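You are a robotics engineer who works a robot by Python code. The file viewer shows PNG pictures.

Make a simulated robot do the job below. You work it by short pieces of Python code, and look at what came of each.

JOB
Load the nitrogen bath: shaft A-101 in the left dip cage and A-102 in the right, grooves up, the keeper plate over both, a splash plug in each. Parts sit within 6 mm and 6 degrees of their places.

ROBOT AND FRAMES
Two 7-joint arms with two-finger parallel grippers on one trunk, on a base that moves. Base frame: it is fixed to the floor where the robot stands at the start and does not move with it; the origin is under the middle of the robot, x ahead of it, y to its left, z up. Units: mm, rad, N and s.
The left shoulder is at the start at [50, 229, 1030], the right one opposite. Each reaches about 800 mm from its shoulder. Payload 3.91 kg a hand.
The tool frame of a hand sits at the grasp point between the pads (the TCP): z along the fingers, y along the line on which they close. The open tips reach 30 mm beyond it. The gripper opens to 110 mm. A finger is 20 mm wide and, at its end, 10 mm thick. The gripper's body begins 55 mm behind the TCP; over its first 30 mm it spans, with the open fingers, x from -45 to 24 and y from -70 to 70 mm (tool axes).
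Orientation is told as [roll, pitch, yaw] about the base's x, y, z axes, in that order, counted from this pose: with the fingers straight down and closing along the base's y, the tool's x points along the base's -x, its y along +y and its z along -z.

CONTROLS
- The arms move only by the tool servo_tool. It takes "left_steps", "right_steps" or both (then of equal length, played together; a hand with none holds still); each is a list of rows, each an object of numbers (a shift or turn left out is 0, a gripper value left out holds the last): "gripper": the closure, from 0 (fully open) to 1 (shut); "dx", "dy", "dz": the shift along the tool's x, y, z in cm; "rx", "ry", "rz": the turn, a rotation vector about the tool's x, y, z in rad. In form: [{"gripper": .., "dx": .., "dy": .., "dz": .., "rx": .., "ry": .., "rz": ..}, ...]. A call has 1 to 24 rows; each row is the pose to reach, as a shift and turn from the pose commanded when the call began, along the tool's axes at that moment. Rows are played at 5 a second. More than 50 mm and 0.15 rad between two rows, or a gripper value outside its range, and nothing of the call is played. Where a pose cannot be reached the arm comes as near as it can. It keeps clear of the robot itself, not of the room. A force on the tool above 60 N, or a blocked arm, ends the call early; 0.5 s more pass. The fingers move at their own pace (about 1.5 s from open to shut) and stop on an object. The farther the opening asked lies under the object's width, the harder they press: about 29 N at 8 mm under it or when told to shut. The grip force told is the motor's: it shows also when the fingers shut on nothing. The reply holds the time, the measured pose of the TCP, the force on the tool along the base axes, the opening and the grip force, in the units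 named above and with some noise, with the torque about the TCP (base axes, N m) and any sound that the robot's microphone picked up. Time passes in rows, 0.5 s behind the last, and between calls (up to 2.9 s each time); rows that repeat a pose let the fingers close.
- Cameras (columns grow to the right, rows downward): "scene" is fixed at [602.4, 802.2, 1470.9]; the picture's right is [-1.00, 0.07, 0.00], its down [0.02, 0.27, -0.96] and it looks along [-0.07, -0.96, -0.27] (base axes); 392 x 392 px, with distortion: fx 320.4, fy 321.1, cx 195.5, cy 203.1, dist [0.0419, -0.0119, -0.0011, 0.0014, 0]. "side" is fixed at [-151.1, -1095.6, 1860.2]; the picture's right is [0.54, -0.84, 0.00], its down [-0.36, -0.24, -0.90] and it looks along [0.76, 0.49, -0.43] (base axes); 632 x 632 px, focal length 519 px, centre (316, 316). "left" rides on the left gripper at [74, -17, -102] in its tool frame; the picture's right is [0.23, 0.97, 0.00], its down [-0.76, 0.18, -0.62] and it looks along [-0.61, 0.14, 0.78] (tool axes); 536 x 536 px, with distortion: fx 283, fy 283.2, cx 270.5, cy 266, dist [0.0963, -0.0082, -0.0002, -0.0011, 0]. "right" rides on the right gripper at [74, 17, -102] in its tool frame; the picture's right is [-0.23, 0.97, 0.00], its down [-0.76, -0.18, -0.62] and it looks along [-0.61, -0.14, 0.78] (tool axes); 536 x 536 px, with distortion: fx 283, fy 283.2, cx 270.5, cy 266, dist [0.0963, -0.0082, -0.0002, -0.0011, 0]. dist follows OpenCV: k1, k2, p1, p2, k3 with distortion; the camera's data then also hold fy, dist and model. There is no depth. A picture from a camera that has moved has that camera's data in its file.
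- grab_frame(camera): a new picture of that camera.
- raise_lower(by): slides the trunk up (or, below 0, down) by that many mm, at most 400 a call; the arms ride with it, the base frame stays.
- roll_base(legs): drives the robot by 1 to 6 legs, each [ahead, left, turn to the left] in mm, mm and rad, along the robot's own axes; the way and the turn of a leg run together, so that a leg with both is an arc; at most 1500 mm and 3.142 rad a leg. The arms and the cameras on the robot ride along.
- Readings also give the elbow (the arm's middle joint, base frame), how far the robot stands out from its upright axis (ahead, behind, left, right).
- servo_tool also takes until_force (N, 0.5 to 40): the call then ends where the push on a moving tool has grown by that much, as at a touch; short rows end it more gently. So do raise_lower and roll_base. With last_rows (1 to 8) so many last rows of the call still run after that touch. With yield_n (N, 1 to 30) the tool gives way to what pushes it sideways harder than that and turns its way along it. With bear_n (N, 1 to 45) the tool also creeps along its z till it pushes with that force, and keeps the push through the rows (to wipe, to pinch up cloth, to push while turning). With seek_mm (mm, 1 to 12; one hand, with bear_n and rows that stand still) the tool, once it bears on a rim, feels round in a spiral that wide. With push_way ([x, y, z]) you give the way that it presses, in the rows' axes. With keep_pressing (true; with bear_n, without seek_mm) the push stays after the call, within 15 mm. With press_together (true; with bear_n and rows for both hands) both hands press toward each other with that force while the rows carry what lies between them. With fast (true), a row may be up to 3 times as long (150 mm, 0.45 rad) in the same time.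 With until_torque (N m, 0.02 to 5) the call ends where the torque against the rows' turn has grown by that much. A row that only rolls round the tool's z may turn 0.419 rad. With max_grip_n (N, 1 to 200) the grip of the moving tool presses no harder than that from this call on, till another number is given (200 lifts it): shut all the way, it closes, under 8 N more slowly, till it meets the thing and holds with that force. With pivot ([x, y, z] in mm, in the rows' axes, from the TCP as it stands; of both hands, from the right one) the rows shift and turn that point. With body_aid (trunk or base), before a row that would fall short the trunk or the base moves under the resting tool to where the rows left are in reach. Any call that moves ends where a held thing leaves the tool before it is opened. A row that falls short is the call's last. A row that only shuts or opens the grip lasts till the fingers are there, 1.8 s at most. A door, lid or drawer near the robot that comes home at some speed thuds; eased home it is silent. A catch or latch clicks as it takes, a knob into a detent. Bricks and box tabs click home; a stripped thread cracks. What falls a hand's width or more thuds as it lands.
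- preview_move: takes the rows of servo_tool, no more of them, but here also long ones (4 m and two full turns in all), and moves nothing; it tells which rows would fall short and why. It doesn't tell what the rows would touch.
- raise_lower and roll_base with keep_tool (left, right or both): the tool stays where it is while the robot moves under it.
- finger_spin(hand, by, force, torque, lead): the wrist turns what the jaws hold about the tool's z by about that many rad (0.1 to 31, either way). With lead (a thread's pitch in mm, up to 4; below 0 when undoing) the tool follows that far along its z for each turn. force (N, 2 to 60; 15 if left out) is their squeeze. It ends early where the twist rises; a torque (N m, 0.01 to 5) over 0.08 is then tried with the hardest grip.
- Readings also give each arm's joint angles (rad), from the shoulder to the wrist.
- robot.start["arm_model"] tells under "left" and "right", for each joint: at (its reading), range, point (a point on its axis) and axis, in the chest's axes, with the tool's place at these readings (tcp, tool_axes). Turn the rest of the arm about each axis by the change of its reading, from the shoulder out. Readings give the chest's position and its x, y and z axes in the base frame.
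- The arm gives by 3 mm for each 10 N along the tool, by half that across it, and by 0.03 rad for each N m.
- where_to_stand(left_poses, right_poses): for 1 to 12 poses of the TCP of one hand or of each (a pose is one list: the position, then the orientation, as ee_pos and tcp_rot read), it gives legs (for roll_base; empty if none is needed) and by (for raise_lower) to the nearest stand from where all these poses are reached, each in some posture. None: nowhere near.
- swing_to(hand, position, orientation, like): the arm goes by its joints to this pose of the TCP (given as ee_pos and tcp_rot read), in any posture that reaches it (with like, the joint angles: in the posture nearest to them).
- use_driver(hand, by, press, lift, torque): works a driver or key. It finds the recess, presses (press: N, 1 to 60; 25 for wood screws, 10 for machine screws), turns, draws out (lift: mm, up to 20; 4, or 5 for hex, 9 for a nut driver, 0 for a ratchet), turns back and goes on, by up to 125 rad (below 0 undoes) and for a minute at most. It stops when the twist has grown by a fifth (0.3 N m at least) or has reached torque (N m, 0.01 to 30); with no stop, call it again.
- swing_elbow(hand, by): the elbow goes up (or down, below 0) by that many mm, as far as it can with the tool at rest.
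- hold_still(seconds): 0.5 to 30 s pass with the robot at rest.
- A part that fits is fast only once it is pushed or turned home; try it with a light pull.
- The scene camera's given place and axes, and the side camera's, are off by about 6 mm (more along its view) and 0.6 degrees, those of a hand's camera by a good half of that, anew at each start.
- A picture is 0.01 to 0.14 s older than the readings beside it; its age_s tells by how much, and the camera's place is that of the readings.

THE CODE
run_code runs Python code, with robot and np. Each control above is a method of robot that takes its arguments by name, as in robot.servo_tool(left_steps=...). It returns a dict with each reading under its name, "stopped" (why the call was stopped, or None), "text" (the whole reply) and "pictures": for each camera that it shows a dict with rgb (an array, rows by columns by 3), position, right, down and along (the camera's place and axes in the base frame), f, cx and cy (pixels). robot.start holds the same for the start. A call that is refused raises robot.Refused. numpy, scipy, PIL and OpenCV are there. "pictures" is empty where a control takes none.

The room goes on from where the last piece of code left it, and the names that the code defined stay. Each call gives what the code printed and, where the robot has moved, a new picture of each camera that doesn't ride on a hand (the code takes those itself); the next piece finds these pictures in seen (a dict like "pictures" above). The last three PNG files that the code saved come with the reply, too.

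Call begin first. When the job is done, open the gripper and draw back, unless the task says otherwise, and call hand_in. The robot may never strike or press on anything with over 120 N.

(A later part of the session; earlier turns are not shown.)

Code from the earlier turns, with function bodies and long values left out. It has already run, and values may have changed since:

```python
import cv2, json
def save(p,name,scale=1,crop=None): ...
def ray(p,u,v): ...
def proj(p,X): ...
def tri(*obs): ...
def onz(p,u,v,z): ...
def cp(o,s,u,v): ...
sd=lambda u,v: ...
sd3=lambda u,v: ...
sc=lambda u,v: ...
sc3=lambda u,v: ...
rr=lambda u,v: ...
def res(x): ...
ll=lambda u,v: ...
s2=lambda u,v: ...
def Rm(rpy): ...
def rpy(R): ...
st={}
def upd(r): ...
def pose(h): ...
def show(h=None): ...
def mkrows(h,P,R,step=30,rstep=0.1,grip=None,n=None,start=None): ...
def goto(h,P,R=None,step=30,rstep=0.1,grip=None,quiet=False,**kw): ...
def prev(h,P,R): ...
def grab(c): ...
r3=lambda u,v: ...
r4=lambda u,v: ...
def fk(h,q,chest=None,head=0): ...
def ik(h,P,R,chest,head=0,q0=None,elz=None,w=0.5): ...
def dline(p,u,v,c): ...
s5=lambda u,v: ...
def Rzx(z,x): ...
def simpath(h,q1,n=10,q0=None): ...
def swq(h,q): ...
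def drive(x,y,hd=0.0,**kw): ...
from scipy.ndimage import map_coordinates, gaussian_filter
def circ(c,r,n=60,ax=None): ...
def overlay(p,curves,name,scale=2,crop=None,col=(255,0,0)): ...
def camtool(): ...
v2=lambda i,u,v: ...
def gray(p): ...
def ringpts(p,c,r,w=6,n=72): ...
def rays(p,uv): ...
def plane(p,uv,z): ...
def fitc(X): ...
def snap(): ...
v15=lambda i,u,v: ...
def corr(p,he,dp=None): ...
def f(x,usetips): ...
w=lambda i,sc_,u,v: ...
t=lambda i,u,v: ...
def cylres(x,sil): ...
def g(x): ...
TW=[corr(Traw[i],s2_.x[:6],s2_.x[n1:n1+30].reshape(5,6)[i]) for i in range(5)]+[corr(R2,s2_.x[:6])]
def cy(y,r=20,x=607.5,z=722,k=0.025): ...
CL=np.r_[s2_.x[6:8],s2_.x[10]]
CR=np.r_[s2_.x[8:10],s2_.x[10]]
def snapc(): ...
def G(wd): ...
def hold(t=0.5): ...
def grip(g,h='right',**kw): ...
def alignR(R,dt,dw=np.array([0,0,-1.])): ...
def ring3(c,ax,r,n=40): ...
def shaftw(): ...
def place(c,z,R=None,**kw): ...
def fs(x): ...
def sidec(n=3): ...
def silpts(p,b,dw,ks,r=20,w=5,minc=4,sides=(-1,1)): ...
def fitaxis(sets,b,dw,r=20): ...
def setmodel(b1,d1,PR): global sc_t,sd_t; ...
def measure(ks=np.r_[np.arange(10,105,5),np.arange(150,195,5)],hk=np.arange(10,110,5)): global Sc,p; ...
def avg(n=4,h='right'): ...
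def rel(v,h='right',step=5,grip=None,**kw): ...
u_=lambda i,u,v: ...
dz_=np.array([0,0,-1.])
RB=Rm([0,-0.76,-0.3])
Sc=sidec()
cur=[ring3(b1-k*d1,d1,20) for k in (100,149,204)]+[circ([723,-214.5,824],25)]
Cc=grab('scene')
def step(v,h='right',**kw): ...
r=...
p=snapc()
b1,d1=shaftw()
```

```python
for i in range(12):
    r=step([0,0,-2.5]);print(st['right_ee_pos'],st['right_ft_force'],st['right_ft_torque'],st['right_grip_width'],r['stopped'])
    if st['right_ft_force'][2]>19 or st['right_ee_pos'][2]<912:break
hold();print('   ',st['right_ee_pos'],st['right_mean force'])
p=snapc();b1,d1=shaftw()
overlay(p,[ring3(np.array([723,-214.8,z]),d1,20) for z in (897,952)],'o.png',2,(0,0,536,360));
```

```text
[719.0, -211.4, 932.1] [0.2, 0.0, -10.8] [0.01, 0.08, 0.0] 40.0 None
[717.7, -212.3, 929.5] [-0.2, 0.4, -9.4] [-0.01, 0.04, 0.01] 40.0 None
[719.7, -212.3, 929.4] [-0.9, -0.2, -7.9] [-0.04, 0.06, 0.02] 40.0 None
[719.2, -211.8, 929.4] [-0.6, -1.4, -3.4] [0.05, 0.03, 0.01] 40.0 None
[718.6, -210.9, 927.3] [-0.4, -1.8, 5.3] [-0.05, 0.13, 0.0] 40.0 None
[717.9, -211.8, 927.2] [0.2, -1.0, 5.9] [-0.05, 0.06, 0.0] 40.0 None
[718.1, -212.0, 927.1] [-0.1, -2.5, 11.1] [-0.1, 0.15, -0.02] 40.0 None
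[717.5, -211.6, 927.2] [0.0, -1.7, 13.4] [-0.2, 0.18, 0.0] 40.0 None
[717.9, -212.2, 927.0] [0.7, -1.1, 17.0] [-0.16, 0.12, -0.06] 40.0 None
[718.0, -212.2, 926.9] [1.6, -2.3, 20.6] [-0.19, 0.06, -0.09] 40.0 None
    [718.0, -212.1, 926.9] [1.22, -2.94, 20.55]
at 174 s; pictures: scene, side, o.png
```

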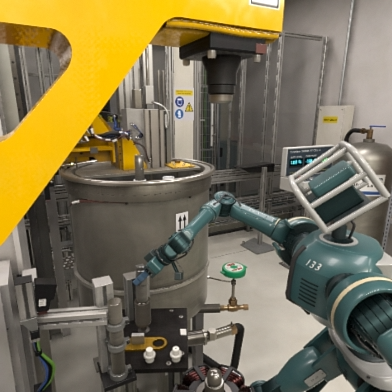

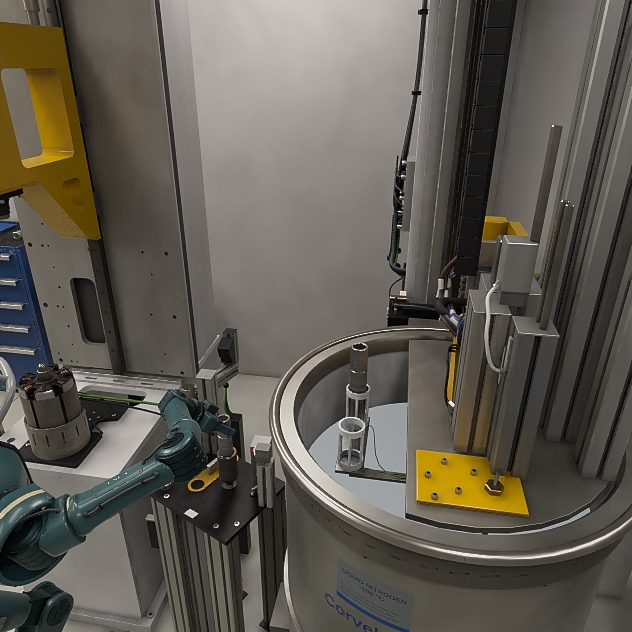

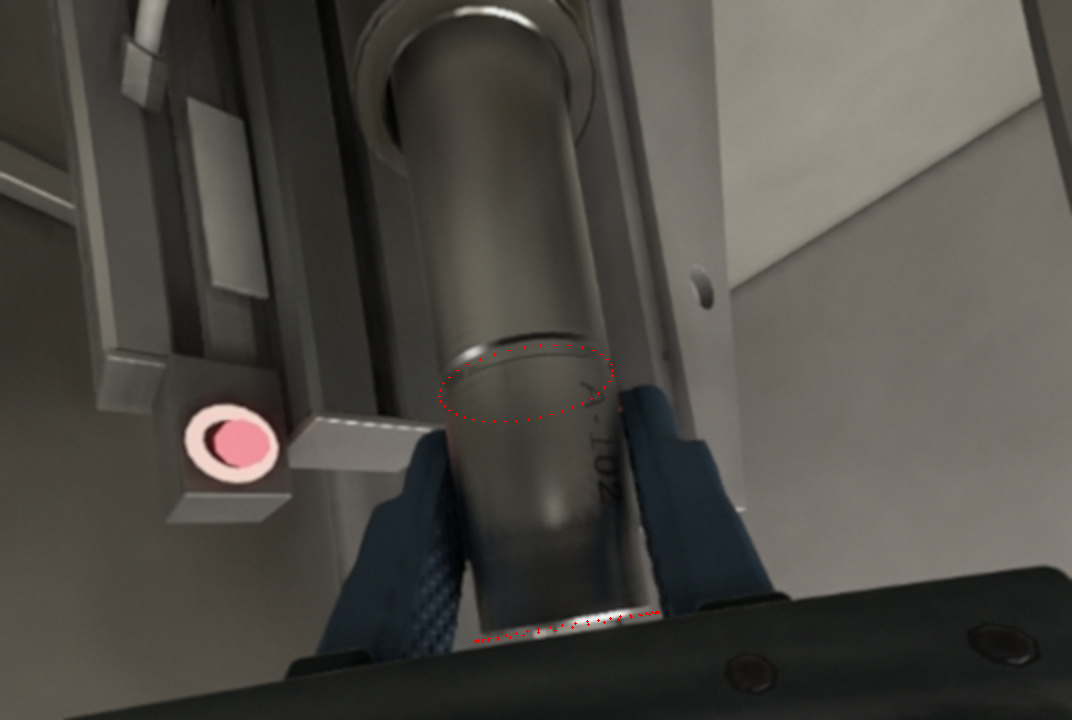

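```python
for i in range(8):
    step([0,0,2.5])
    if st['right_ft_force'][2]<2:break
print(st['right_ee_pos'],st['right_ft_force'])
upd(robot.servo_tool(right_steps=[{'gripper':G(w_)} for w_ in (38,44,52,60,60)]));hold();show('right')
cB=np.array([723.3,-214.6,892.]);PB=cB-11*RB[:,2]
goto('right',PB,RB,step=5,until_force=6)
upd(robot.servo_tool(right_steps=[{'gripper':G(48)},{'gripper':G(42)},{'gripper':1.0},{'gripper':1.0}]));hold(1.5);show('right')
Pg0,Rg0=pose('right');Lb=144
sd_t=Rg0.T@dz_;sc_t=Rg0.T@(cB-Pg0);sc_t[1]=0;print(sd_t,sc_t)
pg0=snapc()
for i in range(6):
    r=step([0,0,2.5]);print(st['right_ee_pos'],st['right_ft_force'],st['right_grip_width'],st['right_grip_force'],r['stopped'])
p=snapc();b1,d1=shaftw();print(b1)
overlay(p,[ring3(b1-k*d1,d1,20) for k in (100,149,204)],'o.png',2,(0,0,536,360));
```

```text
[718.9, -213.0, 926.9] [2.1, -1.4, 1.9]
right pos [717.0, -210.9, 926.9] rot [-0.004, -0.759, -0.303] F [-0.5, 0.5, -0.1] T [0.01, -0.03, 0.02] w 59.7 gf 0.1 
   q [1.967, 0.585, -2.009, 1.665, -2.039, 1.204, -1.623] elbow [411.3, -404.4, 1125.1]
   stopped None base [114.2, -15.8, -0.005] chest [110.5, -18.9, 1031.2] t 178.1
right pos [716.4, -213.1, 899.7] rot [-0.004, -0.759, -0.295] F [0.4, -0.5, -0.5] T [0.01, -0.02, 0.04] w 59.7 gf 0.1 
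   q [1.92, 0.59, -2.03, 1.679, -2.1, 1.173, -1.583] elbow [413.8, -405.6, 1115.6]
   stopped None base [114.2, -15.8, -0.005] chest [110.5, -19.0, 1031.2] t 179.7
right pos [716.5, -213.1, 899.9] rot [0.004, -0.757, -0.299] F [0.3, 2.2, -0.7] T [0.14, -0.02, 0.02] w 39.8 gf 29.1 
   q [1.918, 0.593, -2.028, 1.681, -2.1, 1.168, -1.583] elbow [413.2, -406.5, 1113.3]
   stopped None base [114.2, -15.8, -0.005] chest [110.5, -18.8, 1031.2] t 182.8
[ 0.68674384 -0.00290759  0.7268937 ] [ 0.38049088  0.         10.51079985]
[716.8, -213.2, 899.9] [0.7, 1.3, -5.2] 39.8 29.1 None
[718.3, -213.5, 899.4] [-0.9, 1.2, -9.2] 39.8 28.8 None
[717.6, -211.7, 904.4] [-0.1, -0.1, -9.6] 39.8 28.8 None
[717.6, -213.9, 906.3] [-0.3, 1.4, -9.6] 39.8 28.9 None
[717.5, -213.0, 906.9] [-0.2, 0.2, -9.8] 39.8 29.1 None
[717.7, -213.8, 910.9] [-1.0, 0.2, -9.1] 39.8 28.9 None
[ 724.02413854 -216.24277462  758.88543533]
at 187 s; pictures: scene, side, o.png
```

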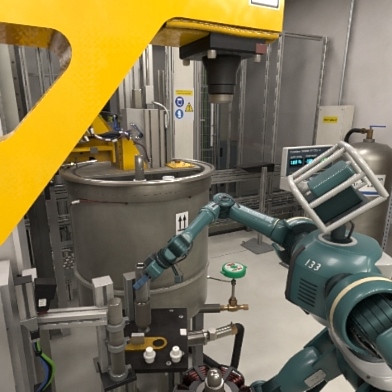

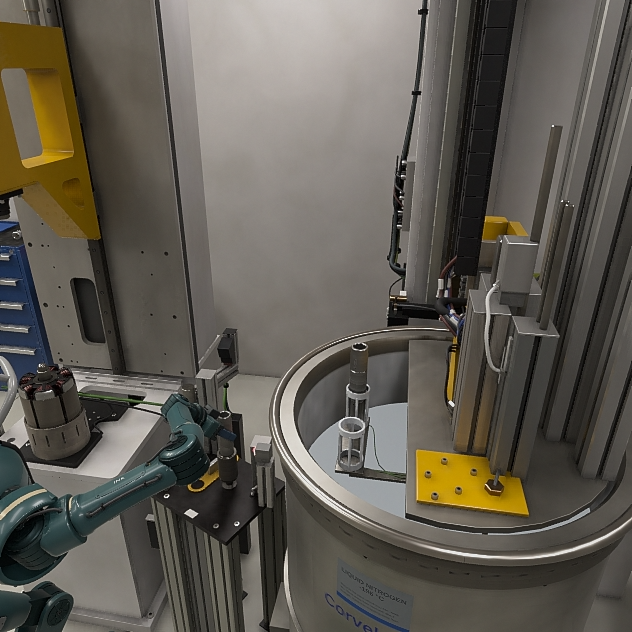

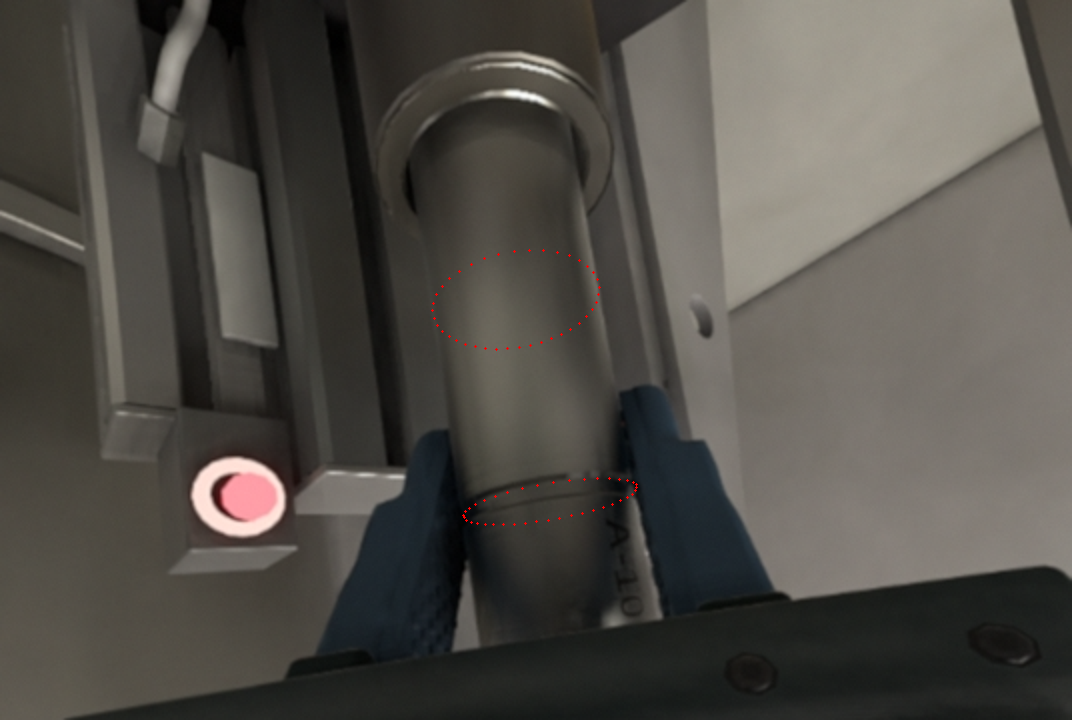

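```python
r=goto('right',[PB[0]+0.5,PB[1]+0.5,1010],RB,step=6,until_force=7)
p=snapc();b1,d1=shaftw();print(b1,st['right_mean force'])
Sc=sidec()
cur=[ring3(b1-k*d1,d1,20) for k in (0,100,149,204)]
overlay(p,cur,'o.png',2,(0,0,536,360));overlay(Sc,cur,'o2.png',7,(180,370,270,480));
```

```text
right pos [715.8, -211.4, 1012.0] rot [0.007, -0.763, -0.309] F [0.2, 0.0, -9.7] T [-0.01, 0.06, 0.02] w 39.8 gf 28.8 
   q [2.103, 0.581, -1.934, 1.609, -1.88, 1.295, -1.772] elbow [396.7, -403.4, 1161.1]
   stopped None base [114.2, -15.8, -0.005] chest [111.3, -19.5, 1030.0] t 191.1
[ 723.49838882 -213.41873256  862.14331539] [-0.13, 0.08, -9.65]
at 192 s; pictures: scene, side, o.png, o2.png
```

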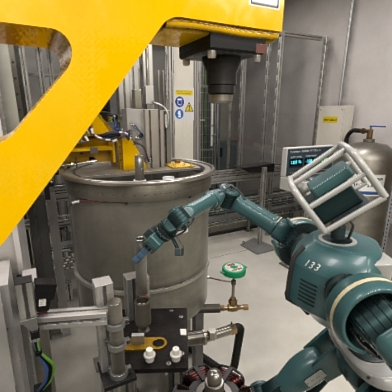

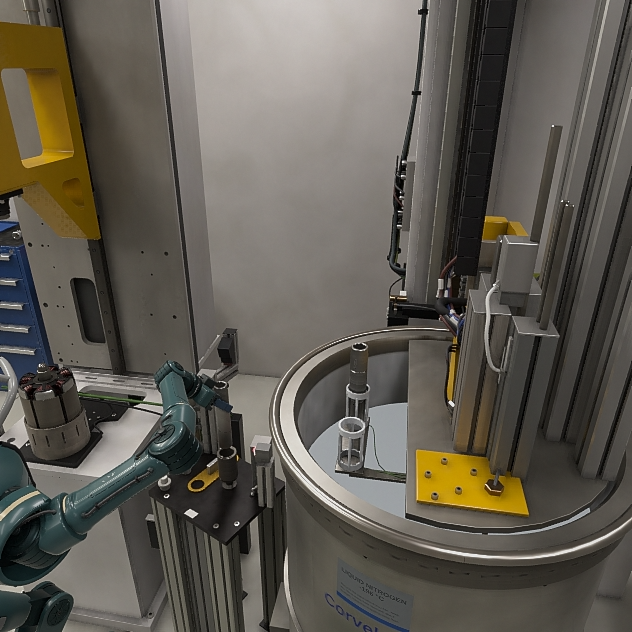

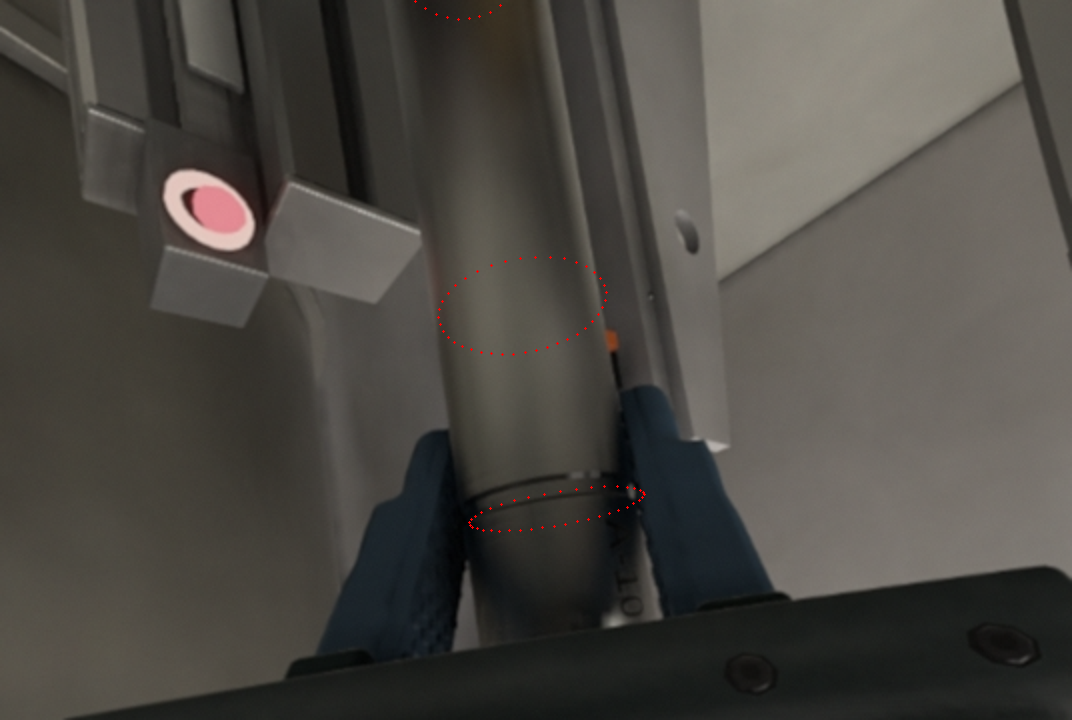

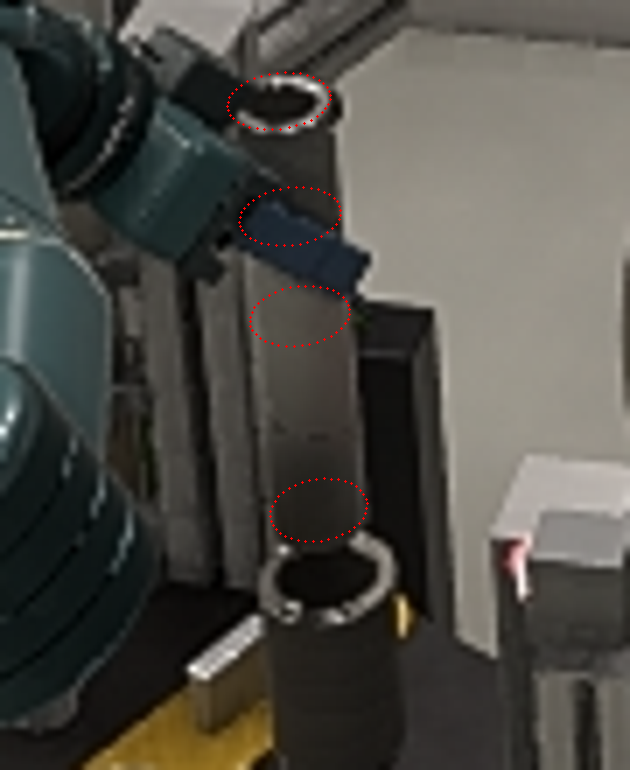

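```python
Rup=Rm([0,-0.76,-0.45])
goto('right',[680,-220,1070],RB,step=15,quiet=True)
goto('right',[570,-300,1090],Rup,step=20,quiet=True)
upd(robot.raise_lower(by=float(1277-st['chest position'][2])))
goto('right',[565,-345,1400],Rup,step=20)
assert st['right_ee_pos'][2]>1390 and st['right_grip_width']>35 and st['right_ft_force'][2]<-7
p=snapc();save(p,'r1.png',1.5,(0,0,536,360))
drive(200,-190)
p=snapc();save(p,'r2.png',1.5,(0,0,536,360))
```

```text
right pos [563.3, -345.6, 1401.2] rot [0.004, -0.76, -0.454] F [-0.7, 0.1, -9.8] T [0.06, 0.1, 0.01] w 39.8 gf 28.8 
   q [2.525, 1.014, -1.831, 1.89, -1.662, 1.712, -1.955] elbow [270.2, -502.4, 1422.5]
   stopped None base [114.1, -15.8, -0.005] chest [110.2, -18.3, 1276.4] t 199.8
right pos [652.9, -517.2, 1401.2] rot [-0.002, -0.758, -0.441] F [-0.6, -0.2, -10.1] T [0.05, 0.06, 0.03] w 39.8 gf 29.0 
   q [2.525, 1.011, -1.833, 1.888, -1.663, 1.716, -1.957] elbow [361.4, -672.3, 1422.9]
   stopped None base [199.3, -191.9, 0.009] chest [198.4, -193.9, 1276.2] t 202.3
at 203 s; pictures: scene, side, r1.png, r2.png
```

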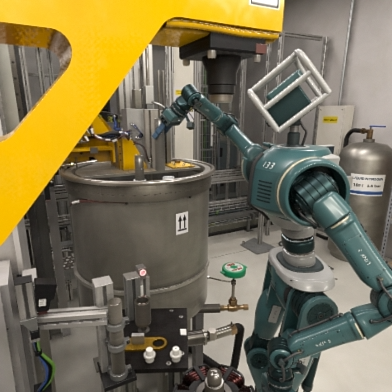

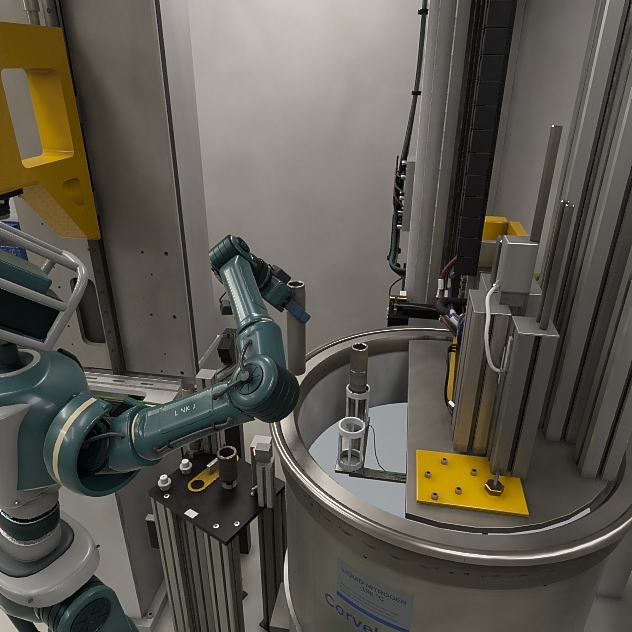

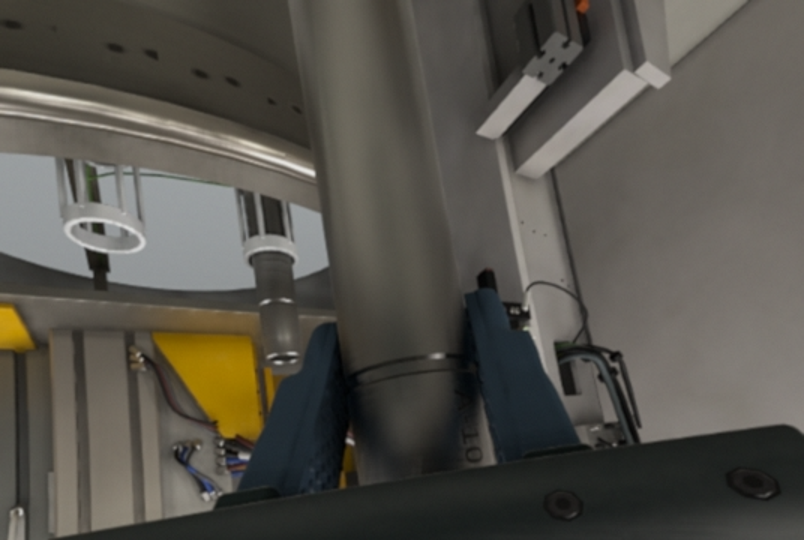

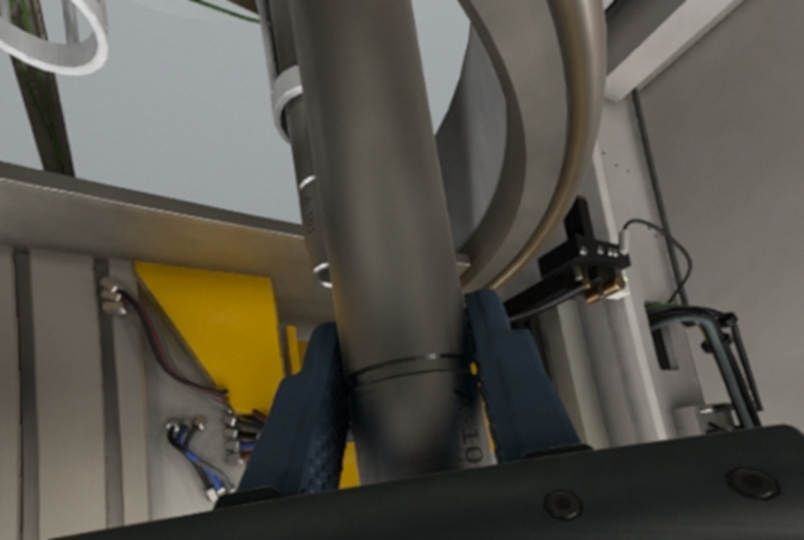

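```python
Rins=alignR(Rup,sd_t)
place(CR,1245,step=15,quiet=True);hold();place(CR,1203,step=8,until_force=6)
b1,d1=measure()
```

```text
right pos [622.6, -675.4, 1357.1] rot [0.011, -0.753, -0.456] F [-0.1, 0.3, -9.7] T [0.01, 0.01, 0.01] w 39.8 gf 28.9 
   q [2.494, 1.457, -1.796, 1.883, -1.826, 1.682, -2.382] elbow [286.4, -725.3, 1316.3]
   stopped None base [194.2, -191.2, 0.011] chest [198.6, -191.8, 1276.8] t 208.7
pred [ 628.4 -677.4 1205.2] [-0.001  0.006 -1.   ]
fit [-0.838 -0.479 -0.007  0.008 -0.381 -0.492] rms 1.12 [33, 36]
fit [ 0.28  -0.173 -0.004  0.003 -0.282 -0.085] rms 1.29 [33, 36]
meas [ 627.8 -678.1 1205.2] [-0.013  0.017 -1.   ]
at 209 s; pictures: scene, side, o.png, o2.png, o3.png
```

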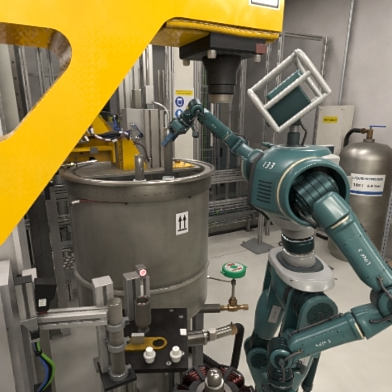

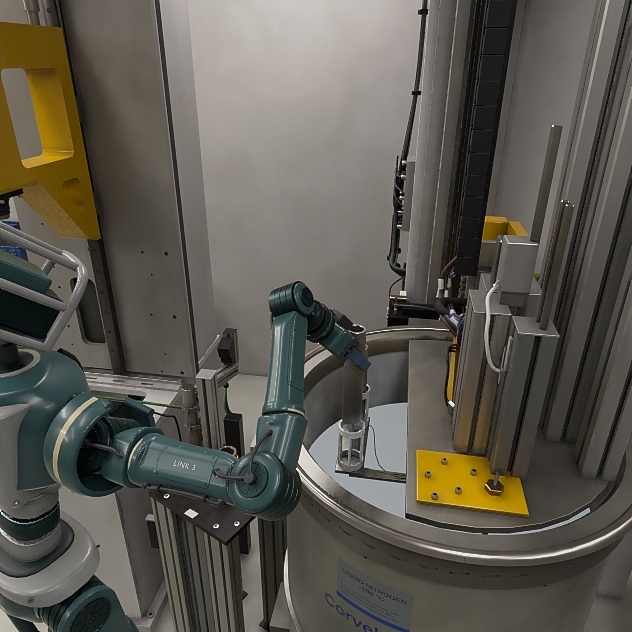

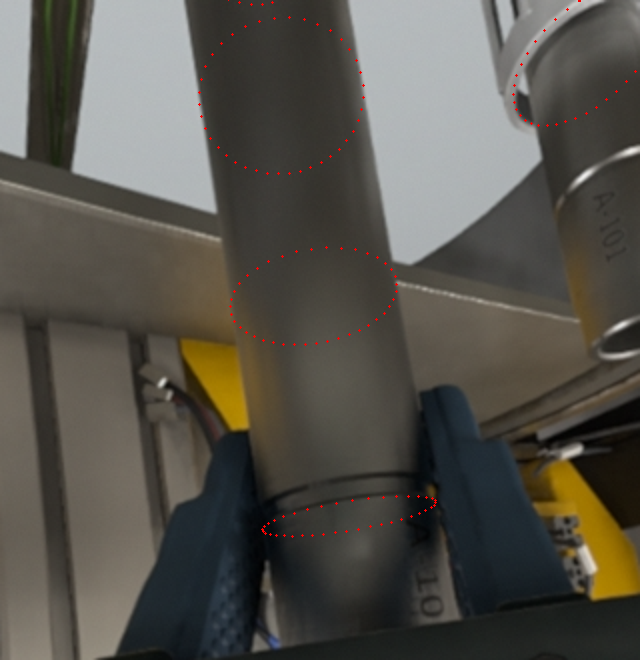

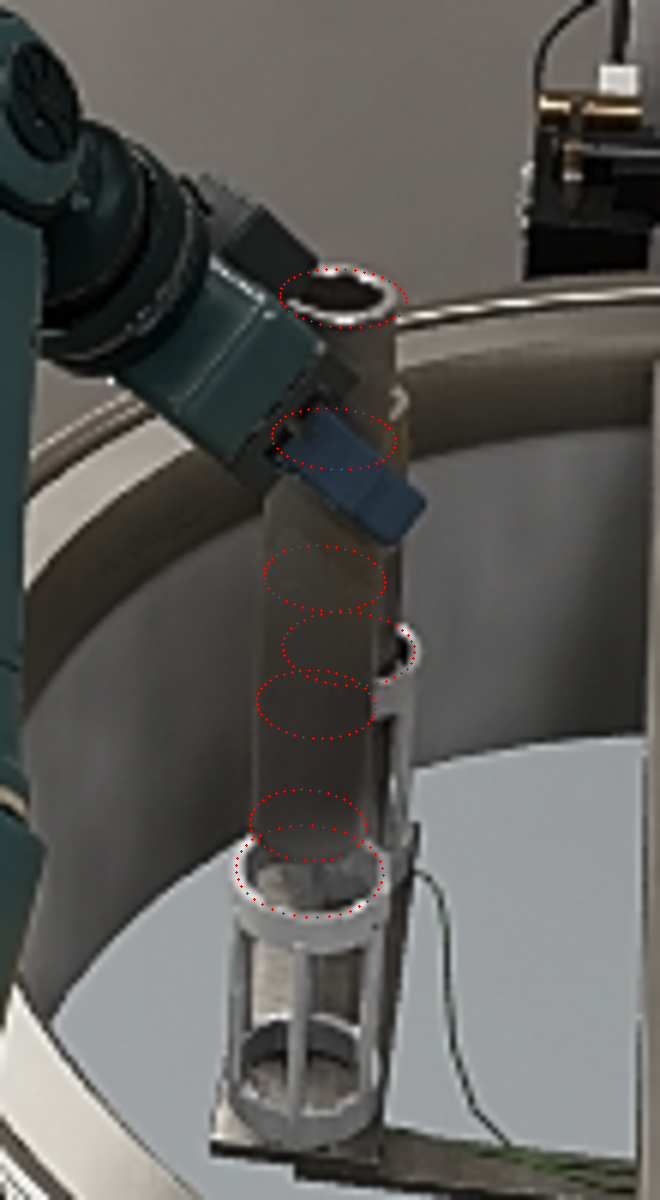

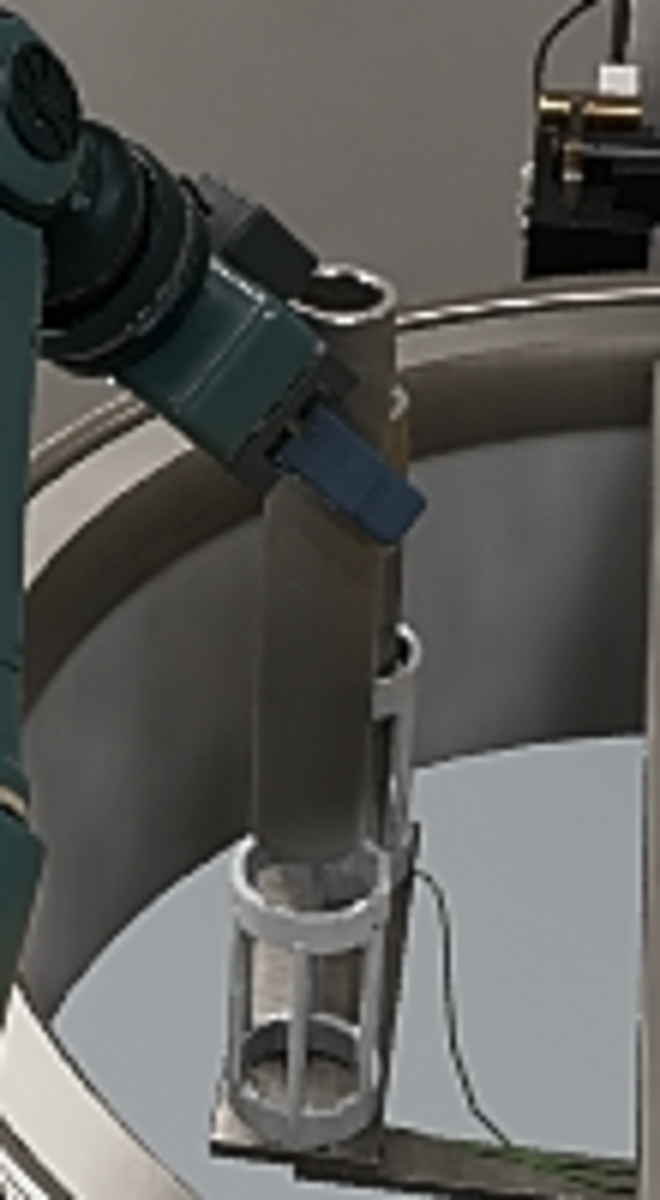

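```python
bp,dp_=shaftw();dm=(d1+2*dp_);dm/=np.linalg.norm(dm)
setmodel((b1+bp)/2,dm,p['tcp']);Rins=alignR(Rup,sd_t)
place(CR,1196,step=4,until_force=5,quiet=True);hold();print(shaftw())
r=place(CR,1165,step=4,until_force=5);hold();print(shaftw(),st['right_mean force'])
if not r['stopped']:
    r=place(CR,1112,step=6,until_force=5);hold();print(shaftw(),st['right_mean force'])
p=snapc();Sc=sidec();b1,d1=shaftw()
cur=[ring3(b1-k*d1,d1,20) for k in (0,50,100,149,204)]+[circ(CR,25.5,40)]
overlay(p,cur,'o.png',2,(100,0,420,330));overlay(Sc,cur,'o2.png',5,(250,300,410,520));
```

```text
model [-0.06 -0.66 10.93] [ 0.6904 -0.0012  0.7235]
(array([ 631.7088124 , -680.63309215, 1195.88929146]), array([ 0.00366488, -0.00627546, -0.99997359]))
right pos [621.6, -674.2, 1317.4] rot [0.007, -0.759, -0.456] F [-0.7, -0.3, -9.6] T [0.04, 0.04, -0.02] w 39.8 gf 29.3 
   q [2.429, 1.539, -1.817, 1.984, -1.881, 1.616, -2.342] elbow [272.3, -728.4, 1294.6]
   stopped None base [194.2, -191.2, 0.011] chest [198.6, -191.8, 1276.8] t 212.7
(array([ 627.99520589, -677.26754177, 1165.71368317]), array([-9.73202680e-04,  4.79604670e-03, -9.99988025e-01])) [0.21, 0.12, -9.53]
right pos [620.5, -673.9, 1263.1] rot [-0.003, -0.758, -0.448] F [-0.8, -0.3, -9.3] T [0.02, 0.07, 0.0] w 39.8 gf 28.7 
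   q [2.33, 1.628, -1.859, 2.08, -1.967, 1.513, -2.3] elbow [256.2, -732.8, 1270.0]
   stopped None base [194.2, -191.2, 0.011] chest [198.5, -191.9, 1276.8] t 215.9
(array([ 626.38110286, -677.78616298, 1111.51100322]), array([-0.00504503, -0.00130024, -0.99998643])) [-0.02, -0.04, -9.76]
at 217 s; pictures: scene, side, o.png, o2.png
```

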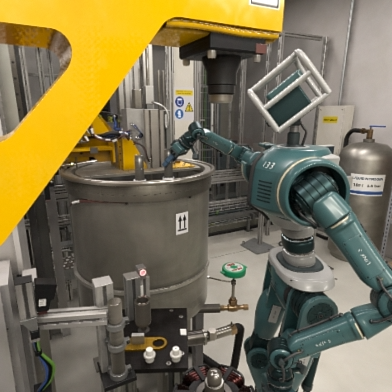

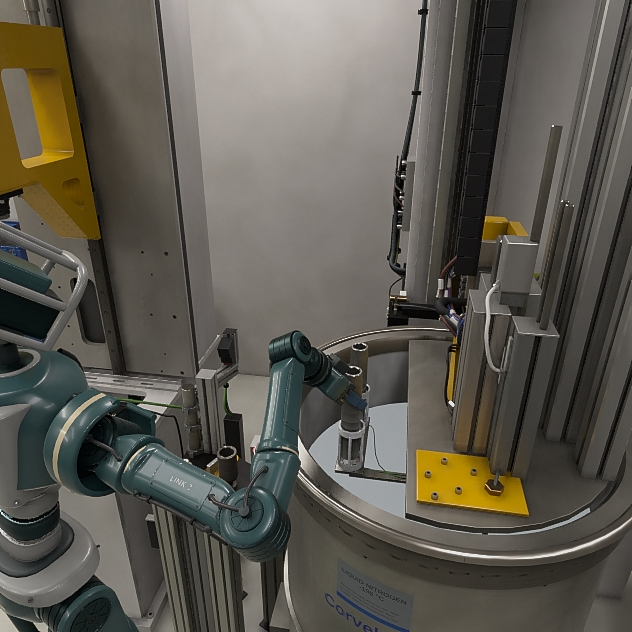

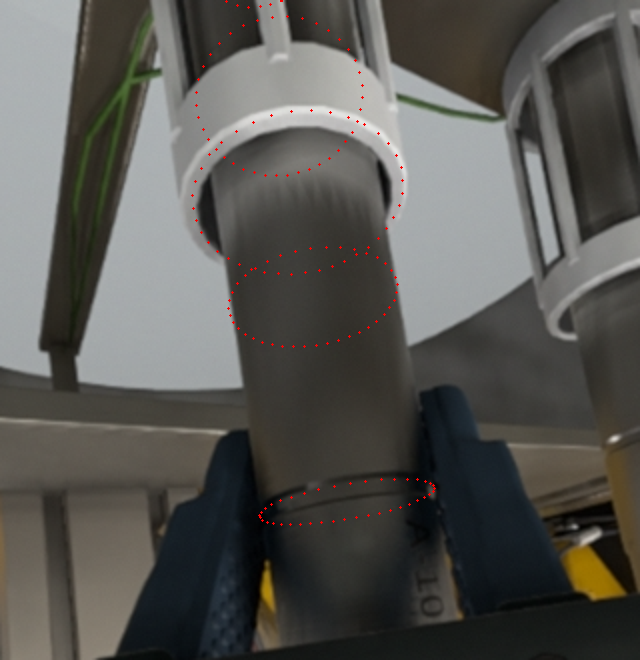

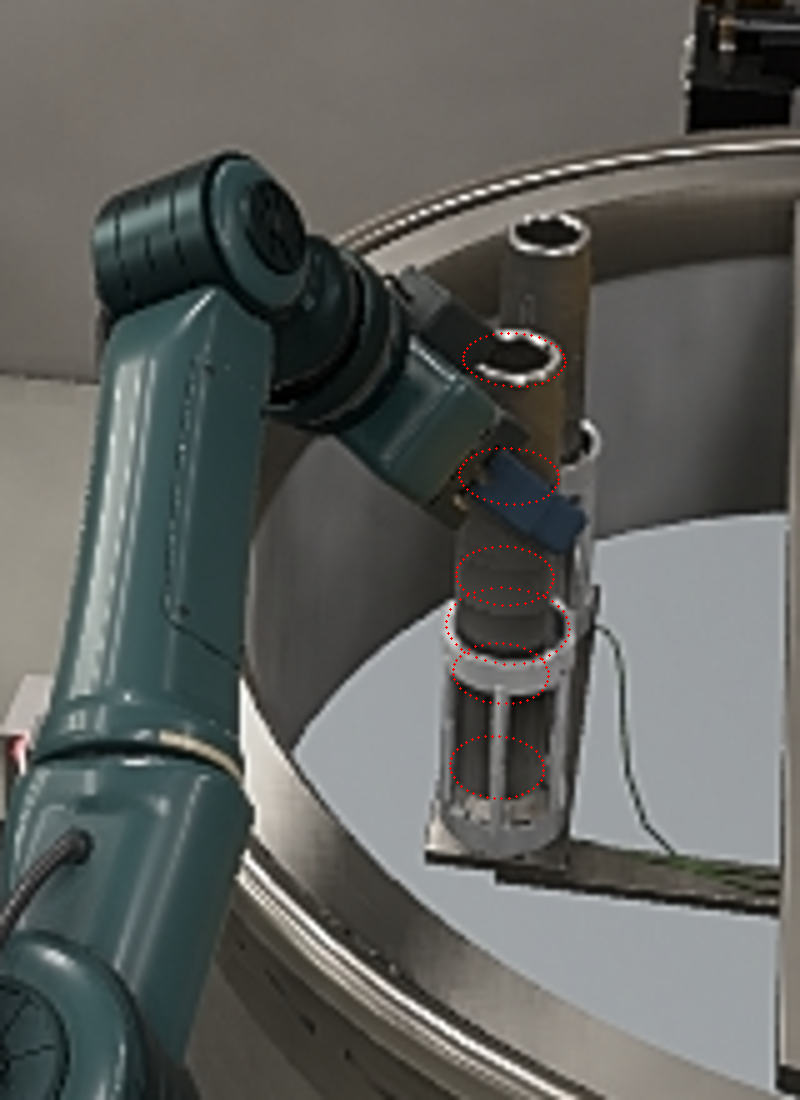

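```python
def line(v,n,h='right',**kw):
    P,R=pose(h);d=R.T@np.array(v,float)
    r=upd(robot.servo_tool(**{h+'_steps':[dict(dx=float(d[0]/10*i/n),dy=float(d[1]/10*i/n),dz=float(d[2]/10*i/n)) for i in range(1,n+1)]},**kw))
    print(st[h+'_ee_pos'],st[h+'_tcp_rot'],st[h+'_ft_force'],st[h+'_ft_torque'],st[h+'_grip_width'],r['stopped']);return r
line([2,-0.6,-4],2);print(shaftw())
line([0,0,-30],15,until_force=6);hold();print(shaftw(),st['right_mean force'])
```

```text
[623.1, -674.6, 1259.8] [-0.003, -0.758, -0.448] [0.2, -0.3, -10.7] [0.04, 0.04, 0.0] 39.8 None
(array([ 628.88110286, -678.68616298, 1107.91100322]), array([-0.00504503, -0.00130024, -0.99998643]))
[623.9, -675.8, 1241.2] [-0.003, -0.758, -0.448] [-0.7, -0.3, -5.5] [0.08, 0.07, -0.04] 39.8 stopped in row 12 (right hand): the force on the tool changed by as much as was asked; the commanded pose now lies on the row's line, as far along as the tool got
(array([ 629.88213852, -679.77930701, 1089.30945835]), array([-4.41501102e-03,  2.33415507e-06, -9.99990254e-01])) [-0.36, -0.6, -5.81]
at 221 s; pictures: scene, side
```

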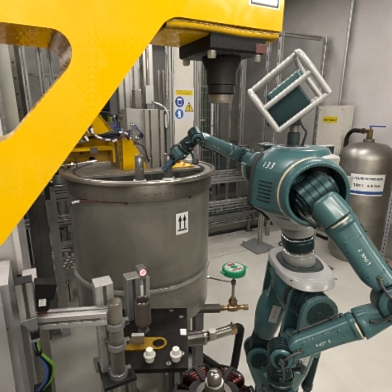

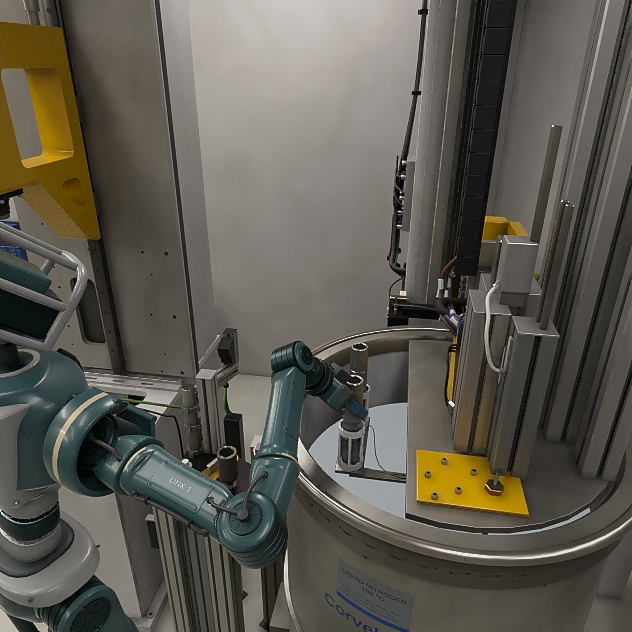

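```python
line([0,0,-2],2)
upd(robot.servo_tool(right_steps=[{'gripper':G(w_)} for w_ in (36,40,44,50,60,70,70)]));hold();show('right')
P,R=pose('right');line(-65*R[:,2],8,until_force=6)
line([0,0,70],5)
goto('right',[660,-620,1375],[0,-0.45,-1.0],grip=G(100))
Y=[snapc()];save(Y[-1],'r1.png',2.2,(0,0,536,360))
goto('right',[690,-650,1360],[0,-0.35,-0.3])
Y.append(snapc());save(Y[-1],'r2.png',2.2,(0,0,536,360))
Sc=sidec();save(Sc,'o2.png',6,(310,320,400,480))
```

```text
[623.5, -675.7, 1241.2] [-0.002, -0.762, -0.448] [0.9, 0.2, -3.6] [0.1, 0.07, 0.01] 39.8 None
right pos [623.8, -675.6, 1241.1] rot [-0.004, -0.759, -0.447] F [-0.1, -0.4, 0.2] T [0.01, -0.01, 0.03] w 69.6 gf 0.1 
   q [2.274, 1.653, -1.874, 2.094, -2.005, 1.454, -2.285] elbow [254.1, -733.2, 1269.7]
   stopped None base [194.2, -191.2, 0.011] chest [197.0, -190.4, 1276.2] t 225.5
[584.1, -653.6, 1285.4] [-0.004, -0.759, -0.447] [0.7, 0.0, 0.7] [-0.03, -0.02, -0.01] 69.6 None
[582.5, -653.9, 1356.7] [-0.002, -0.759, -0.447] [-0.4, -0.2, 0.4] [0.0, 0.02, -0.01] 69.6 None
right pos [660.3, -618.9, 1374.8] rot [0.004, -0.452, -1.006] F [-0.5, 0.2, 0.1] T [0.0, 0.0, 0.02] w 99.3 gf 0.1 
   q [2.409, 1.004, -1.864, 1.499, -1.639, 1.958, -1.803] elbow [378.0, -670.8, 1408.9]
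   stopped None base [194.2, -191.2, 0.011] chest [197.5, -191.1, 1276.1] t 232.0
right pos [691.2, -653.4, 1360.7] rot [0.003, -0.347, -0.303] F [-0.4, -0.8, -0.5] T [-0.03, 0.02, -0.02] w 99.3 gf 0.1 
   q [2.361, 1.068, -1.852, 1.304, -1.494, 1.768, -2.649] elbow [374.1, -682.0, 1391.3]
   stopped None base [194.2, -191.2, 0.011] chest [197.5, -191.2, 1276.4] t 234.4
at 235 s; pictures: scene, side, r1.png, r2.png, o2.png
```

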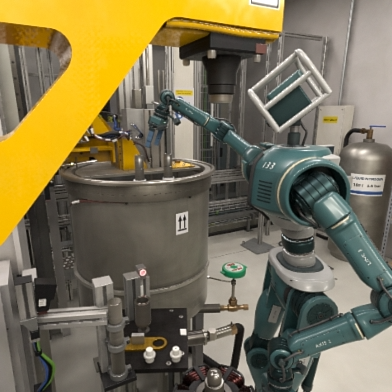

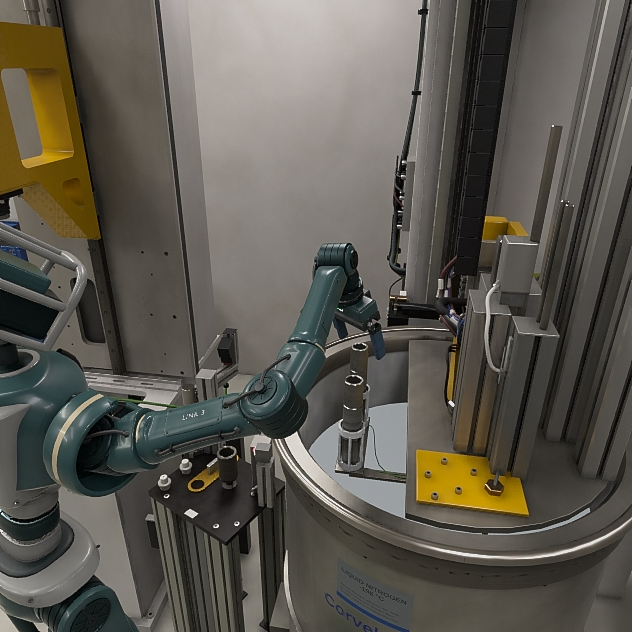

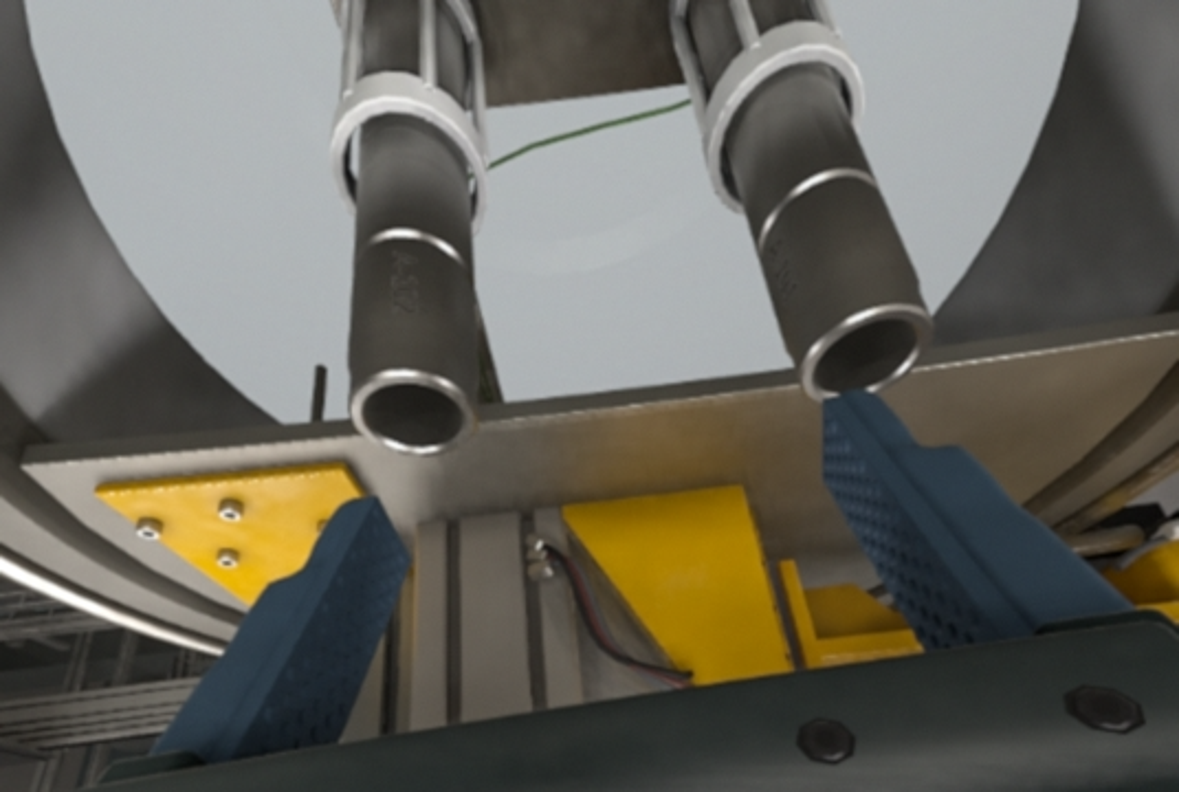

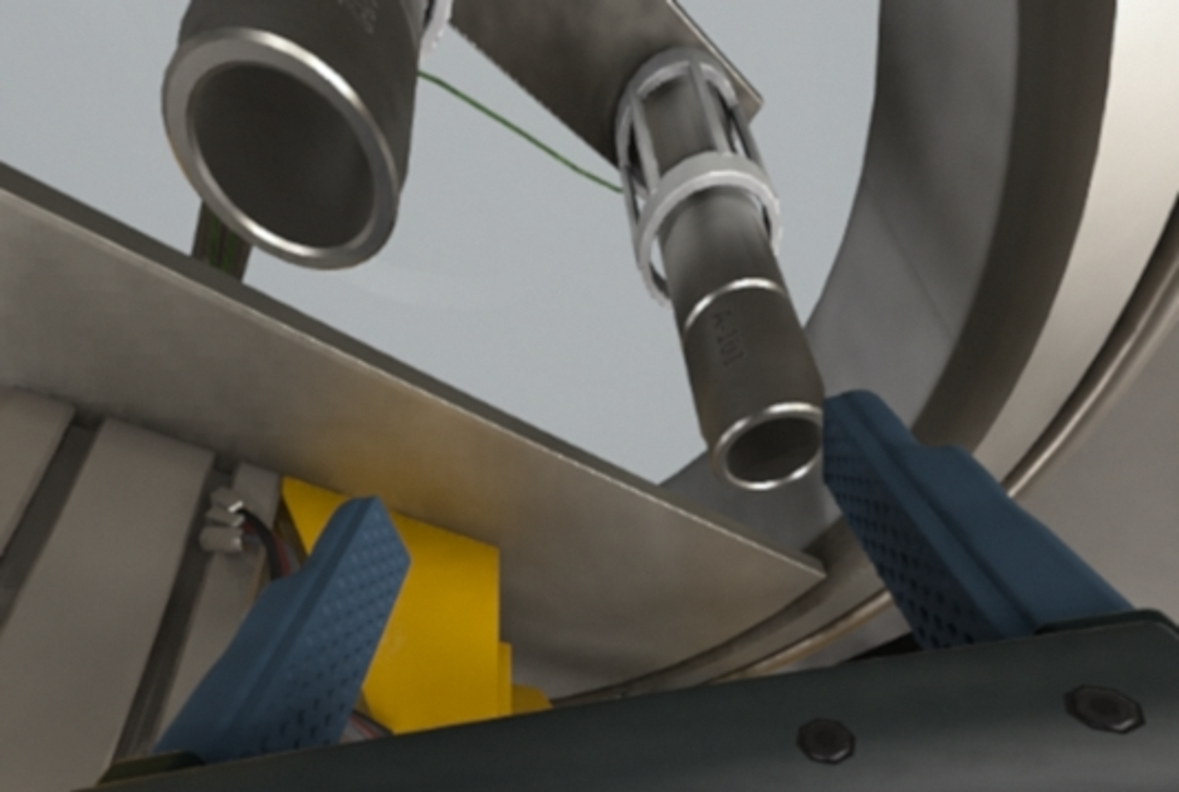

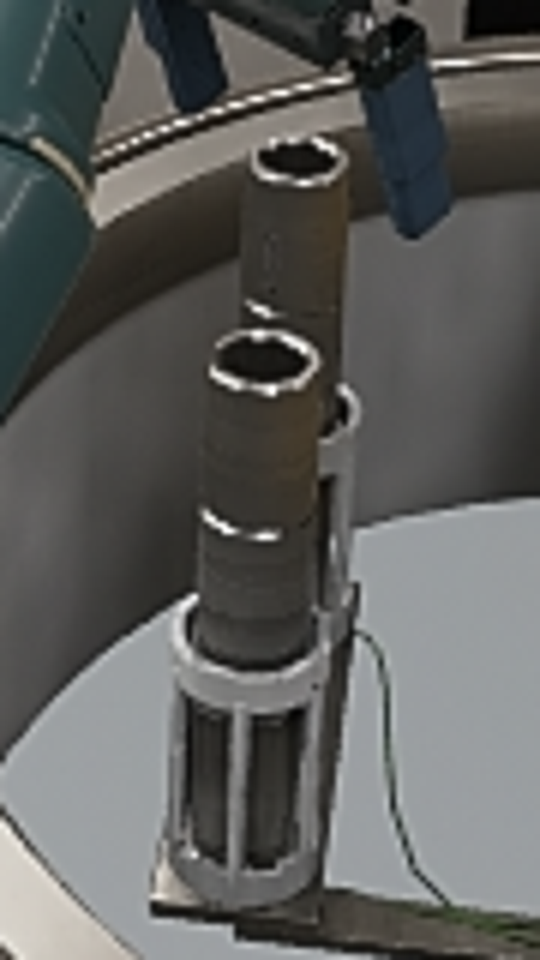

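```python
y_=lambda i,u,v:(Y[i],)+cp((0,0),2.2,u,v)
s6=lambda u,v:(Sc,)+cp((310,320),6,u,v)
print('L',tri(y_(0,867,352),y_(1,770,446),s6(299,160)));print('R',tri(y_(0,413,411),y_(1,283,150),s6(265,360)))
for k,c in (('L',CL),('R',CR)):
    b=np.r_[c[:2],1085.5];d_=dz_
    for it in range(2): b,d_=fitaxis([(silpts(q,b,d_,np.arange(112,192,4),w=3,minc=8),0.3) for q in Y],b,d_)
    print(k,b.round(1),d_.round(3),(b-204*d_).round(1))
def yel(p):
    a=p['rgb'].astype(float);return (a[...,0]+a[...,1])/2-a[...,2]
def keeper_outline(p,z):
    y=gaussian_filter(yel(p),0.7);m=(y>55).astype(np.uint8)
    big=cv2.resize(y,None,fx=4,fy=4,interpolation=cv2.INTER_CUBIC);th=0.5*np.percentile(y[m>0],60)
    cs,hh=cv2.findContours((big>th).astype(np.uint8),cv2.RETR_CCOMP,cv2.CHAIN_APPROX_NONE)
    return [plane(p,(c[:,0]+.5)/4-.5,z) for c in cs if len(c)>150]
for i in (1,2,3,4):
    for X in keeper_outline(TW[i],707):
        x,e=fitc(X);print(i,len(X),x.round(1),round(e,2),X[:,:2].min(0).round(1),X[:,:2].max(0).round(1))
```

```text
L (array([ 756.9, -622.5, 1293.2]), [1.0, 1.2, 1.7])
R (array([ 629.3, -678.6, 1294.3]), [1.3, 1.1, 2.0])
fit [-1.222  0.723  0.     0.002 -0.265 -0.344] rms 0.5 [40, 40]
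fit [-0.285  0.122 -0.002  0.001 -0.263 -0.357] rms 0.58 [40, 39]
L [ 755.8 -622.5 1085.5] [-0.002  0.002 -1.   ] [ 756.1 -622.9 1289.5]
fit [ 0.07   1.949 -0.005  0.016 -0.15   0.014] rms 1.0 [36, 20]
fit [-0.112 -0.22  -0.001 -0.001 -0.116 -0.025] rms 1.2 [37, 21]
R [ 629.1 -676.9 1085.5] [-0.006  0.015 -1.   ] [ 630.3 -680.  1289.5]
1 1300 [ 725.9 -141.9   65.9] 21.75 [ 636.4 -172.1] [ 834.1 -109.1]
1 648 [765.5 -66.7  89.6] 9.99 [ 710.8 -162.9] [ 824.4 -122.5]
1 449 [ 665.4 -138.5   20.2] 0.22 [ 645.2 -158.9] [ 685.9 -118.1]
2 2261 [ 727.  -145.7   58.5] 15.95 [ 636.6 -171.4] [ 804.3 -108.8]
2 590 [ 665.7 -138.2   20.4] 0.18 [ 645.1 -158.5] [ 686.3 -117.7]
2 897 [ 746.5 -148.6   22.9] 7.3 [ 709.1 -161.3] [ 781.2 -134. ]
3 2527 [ 687.9 -149.    45. ] 15.81 [ 635.6 -170. ] [ 774.1 -108.3]
3 779 [ 664.8 -137.7   20.7] 0.1 [ 644.1 -158.7] [ 685.6 -116.8]
4 1107 [ 728.4 -141.7   67.3] 21.89 [ 640.4 -171.7] [ 836.7 -108.3]
4 547 [ 765.8 -193.8   71.4] 9.92 [ 711.5 -161.5] [ 824.6 -121.8]
4 375 [ 666.  -137.6   19.9] 0.2 [ 646.2 -158. ] [ 686.1 -117.3]
at 235 s; pictures: none, as the robot has not moved
```

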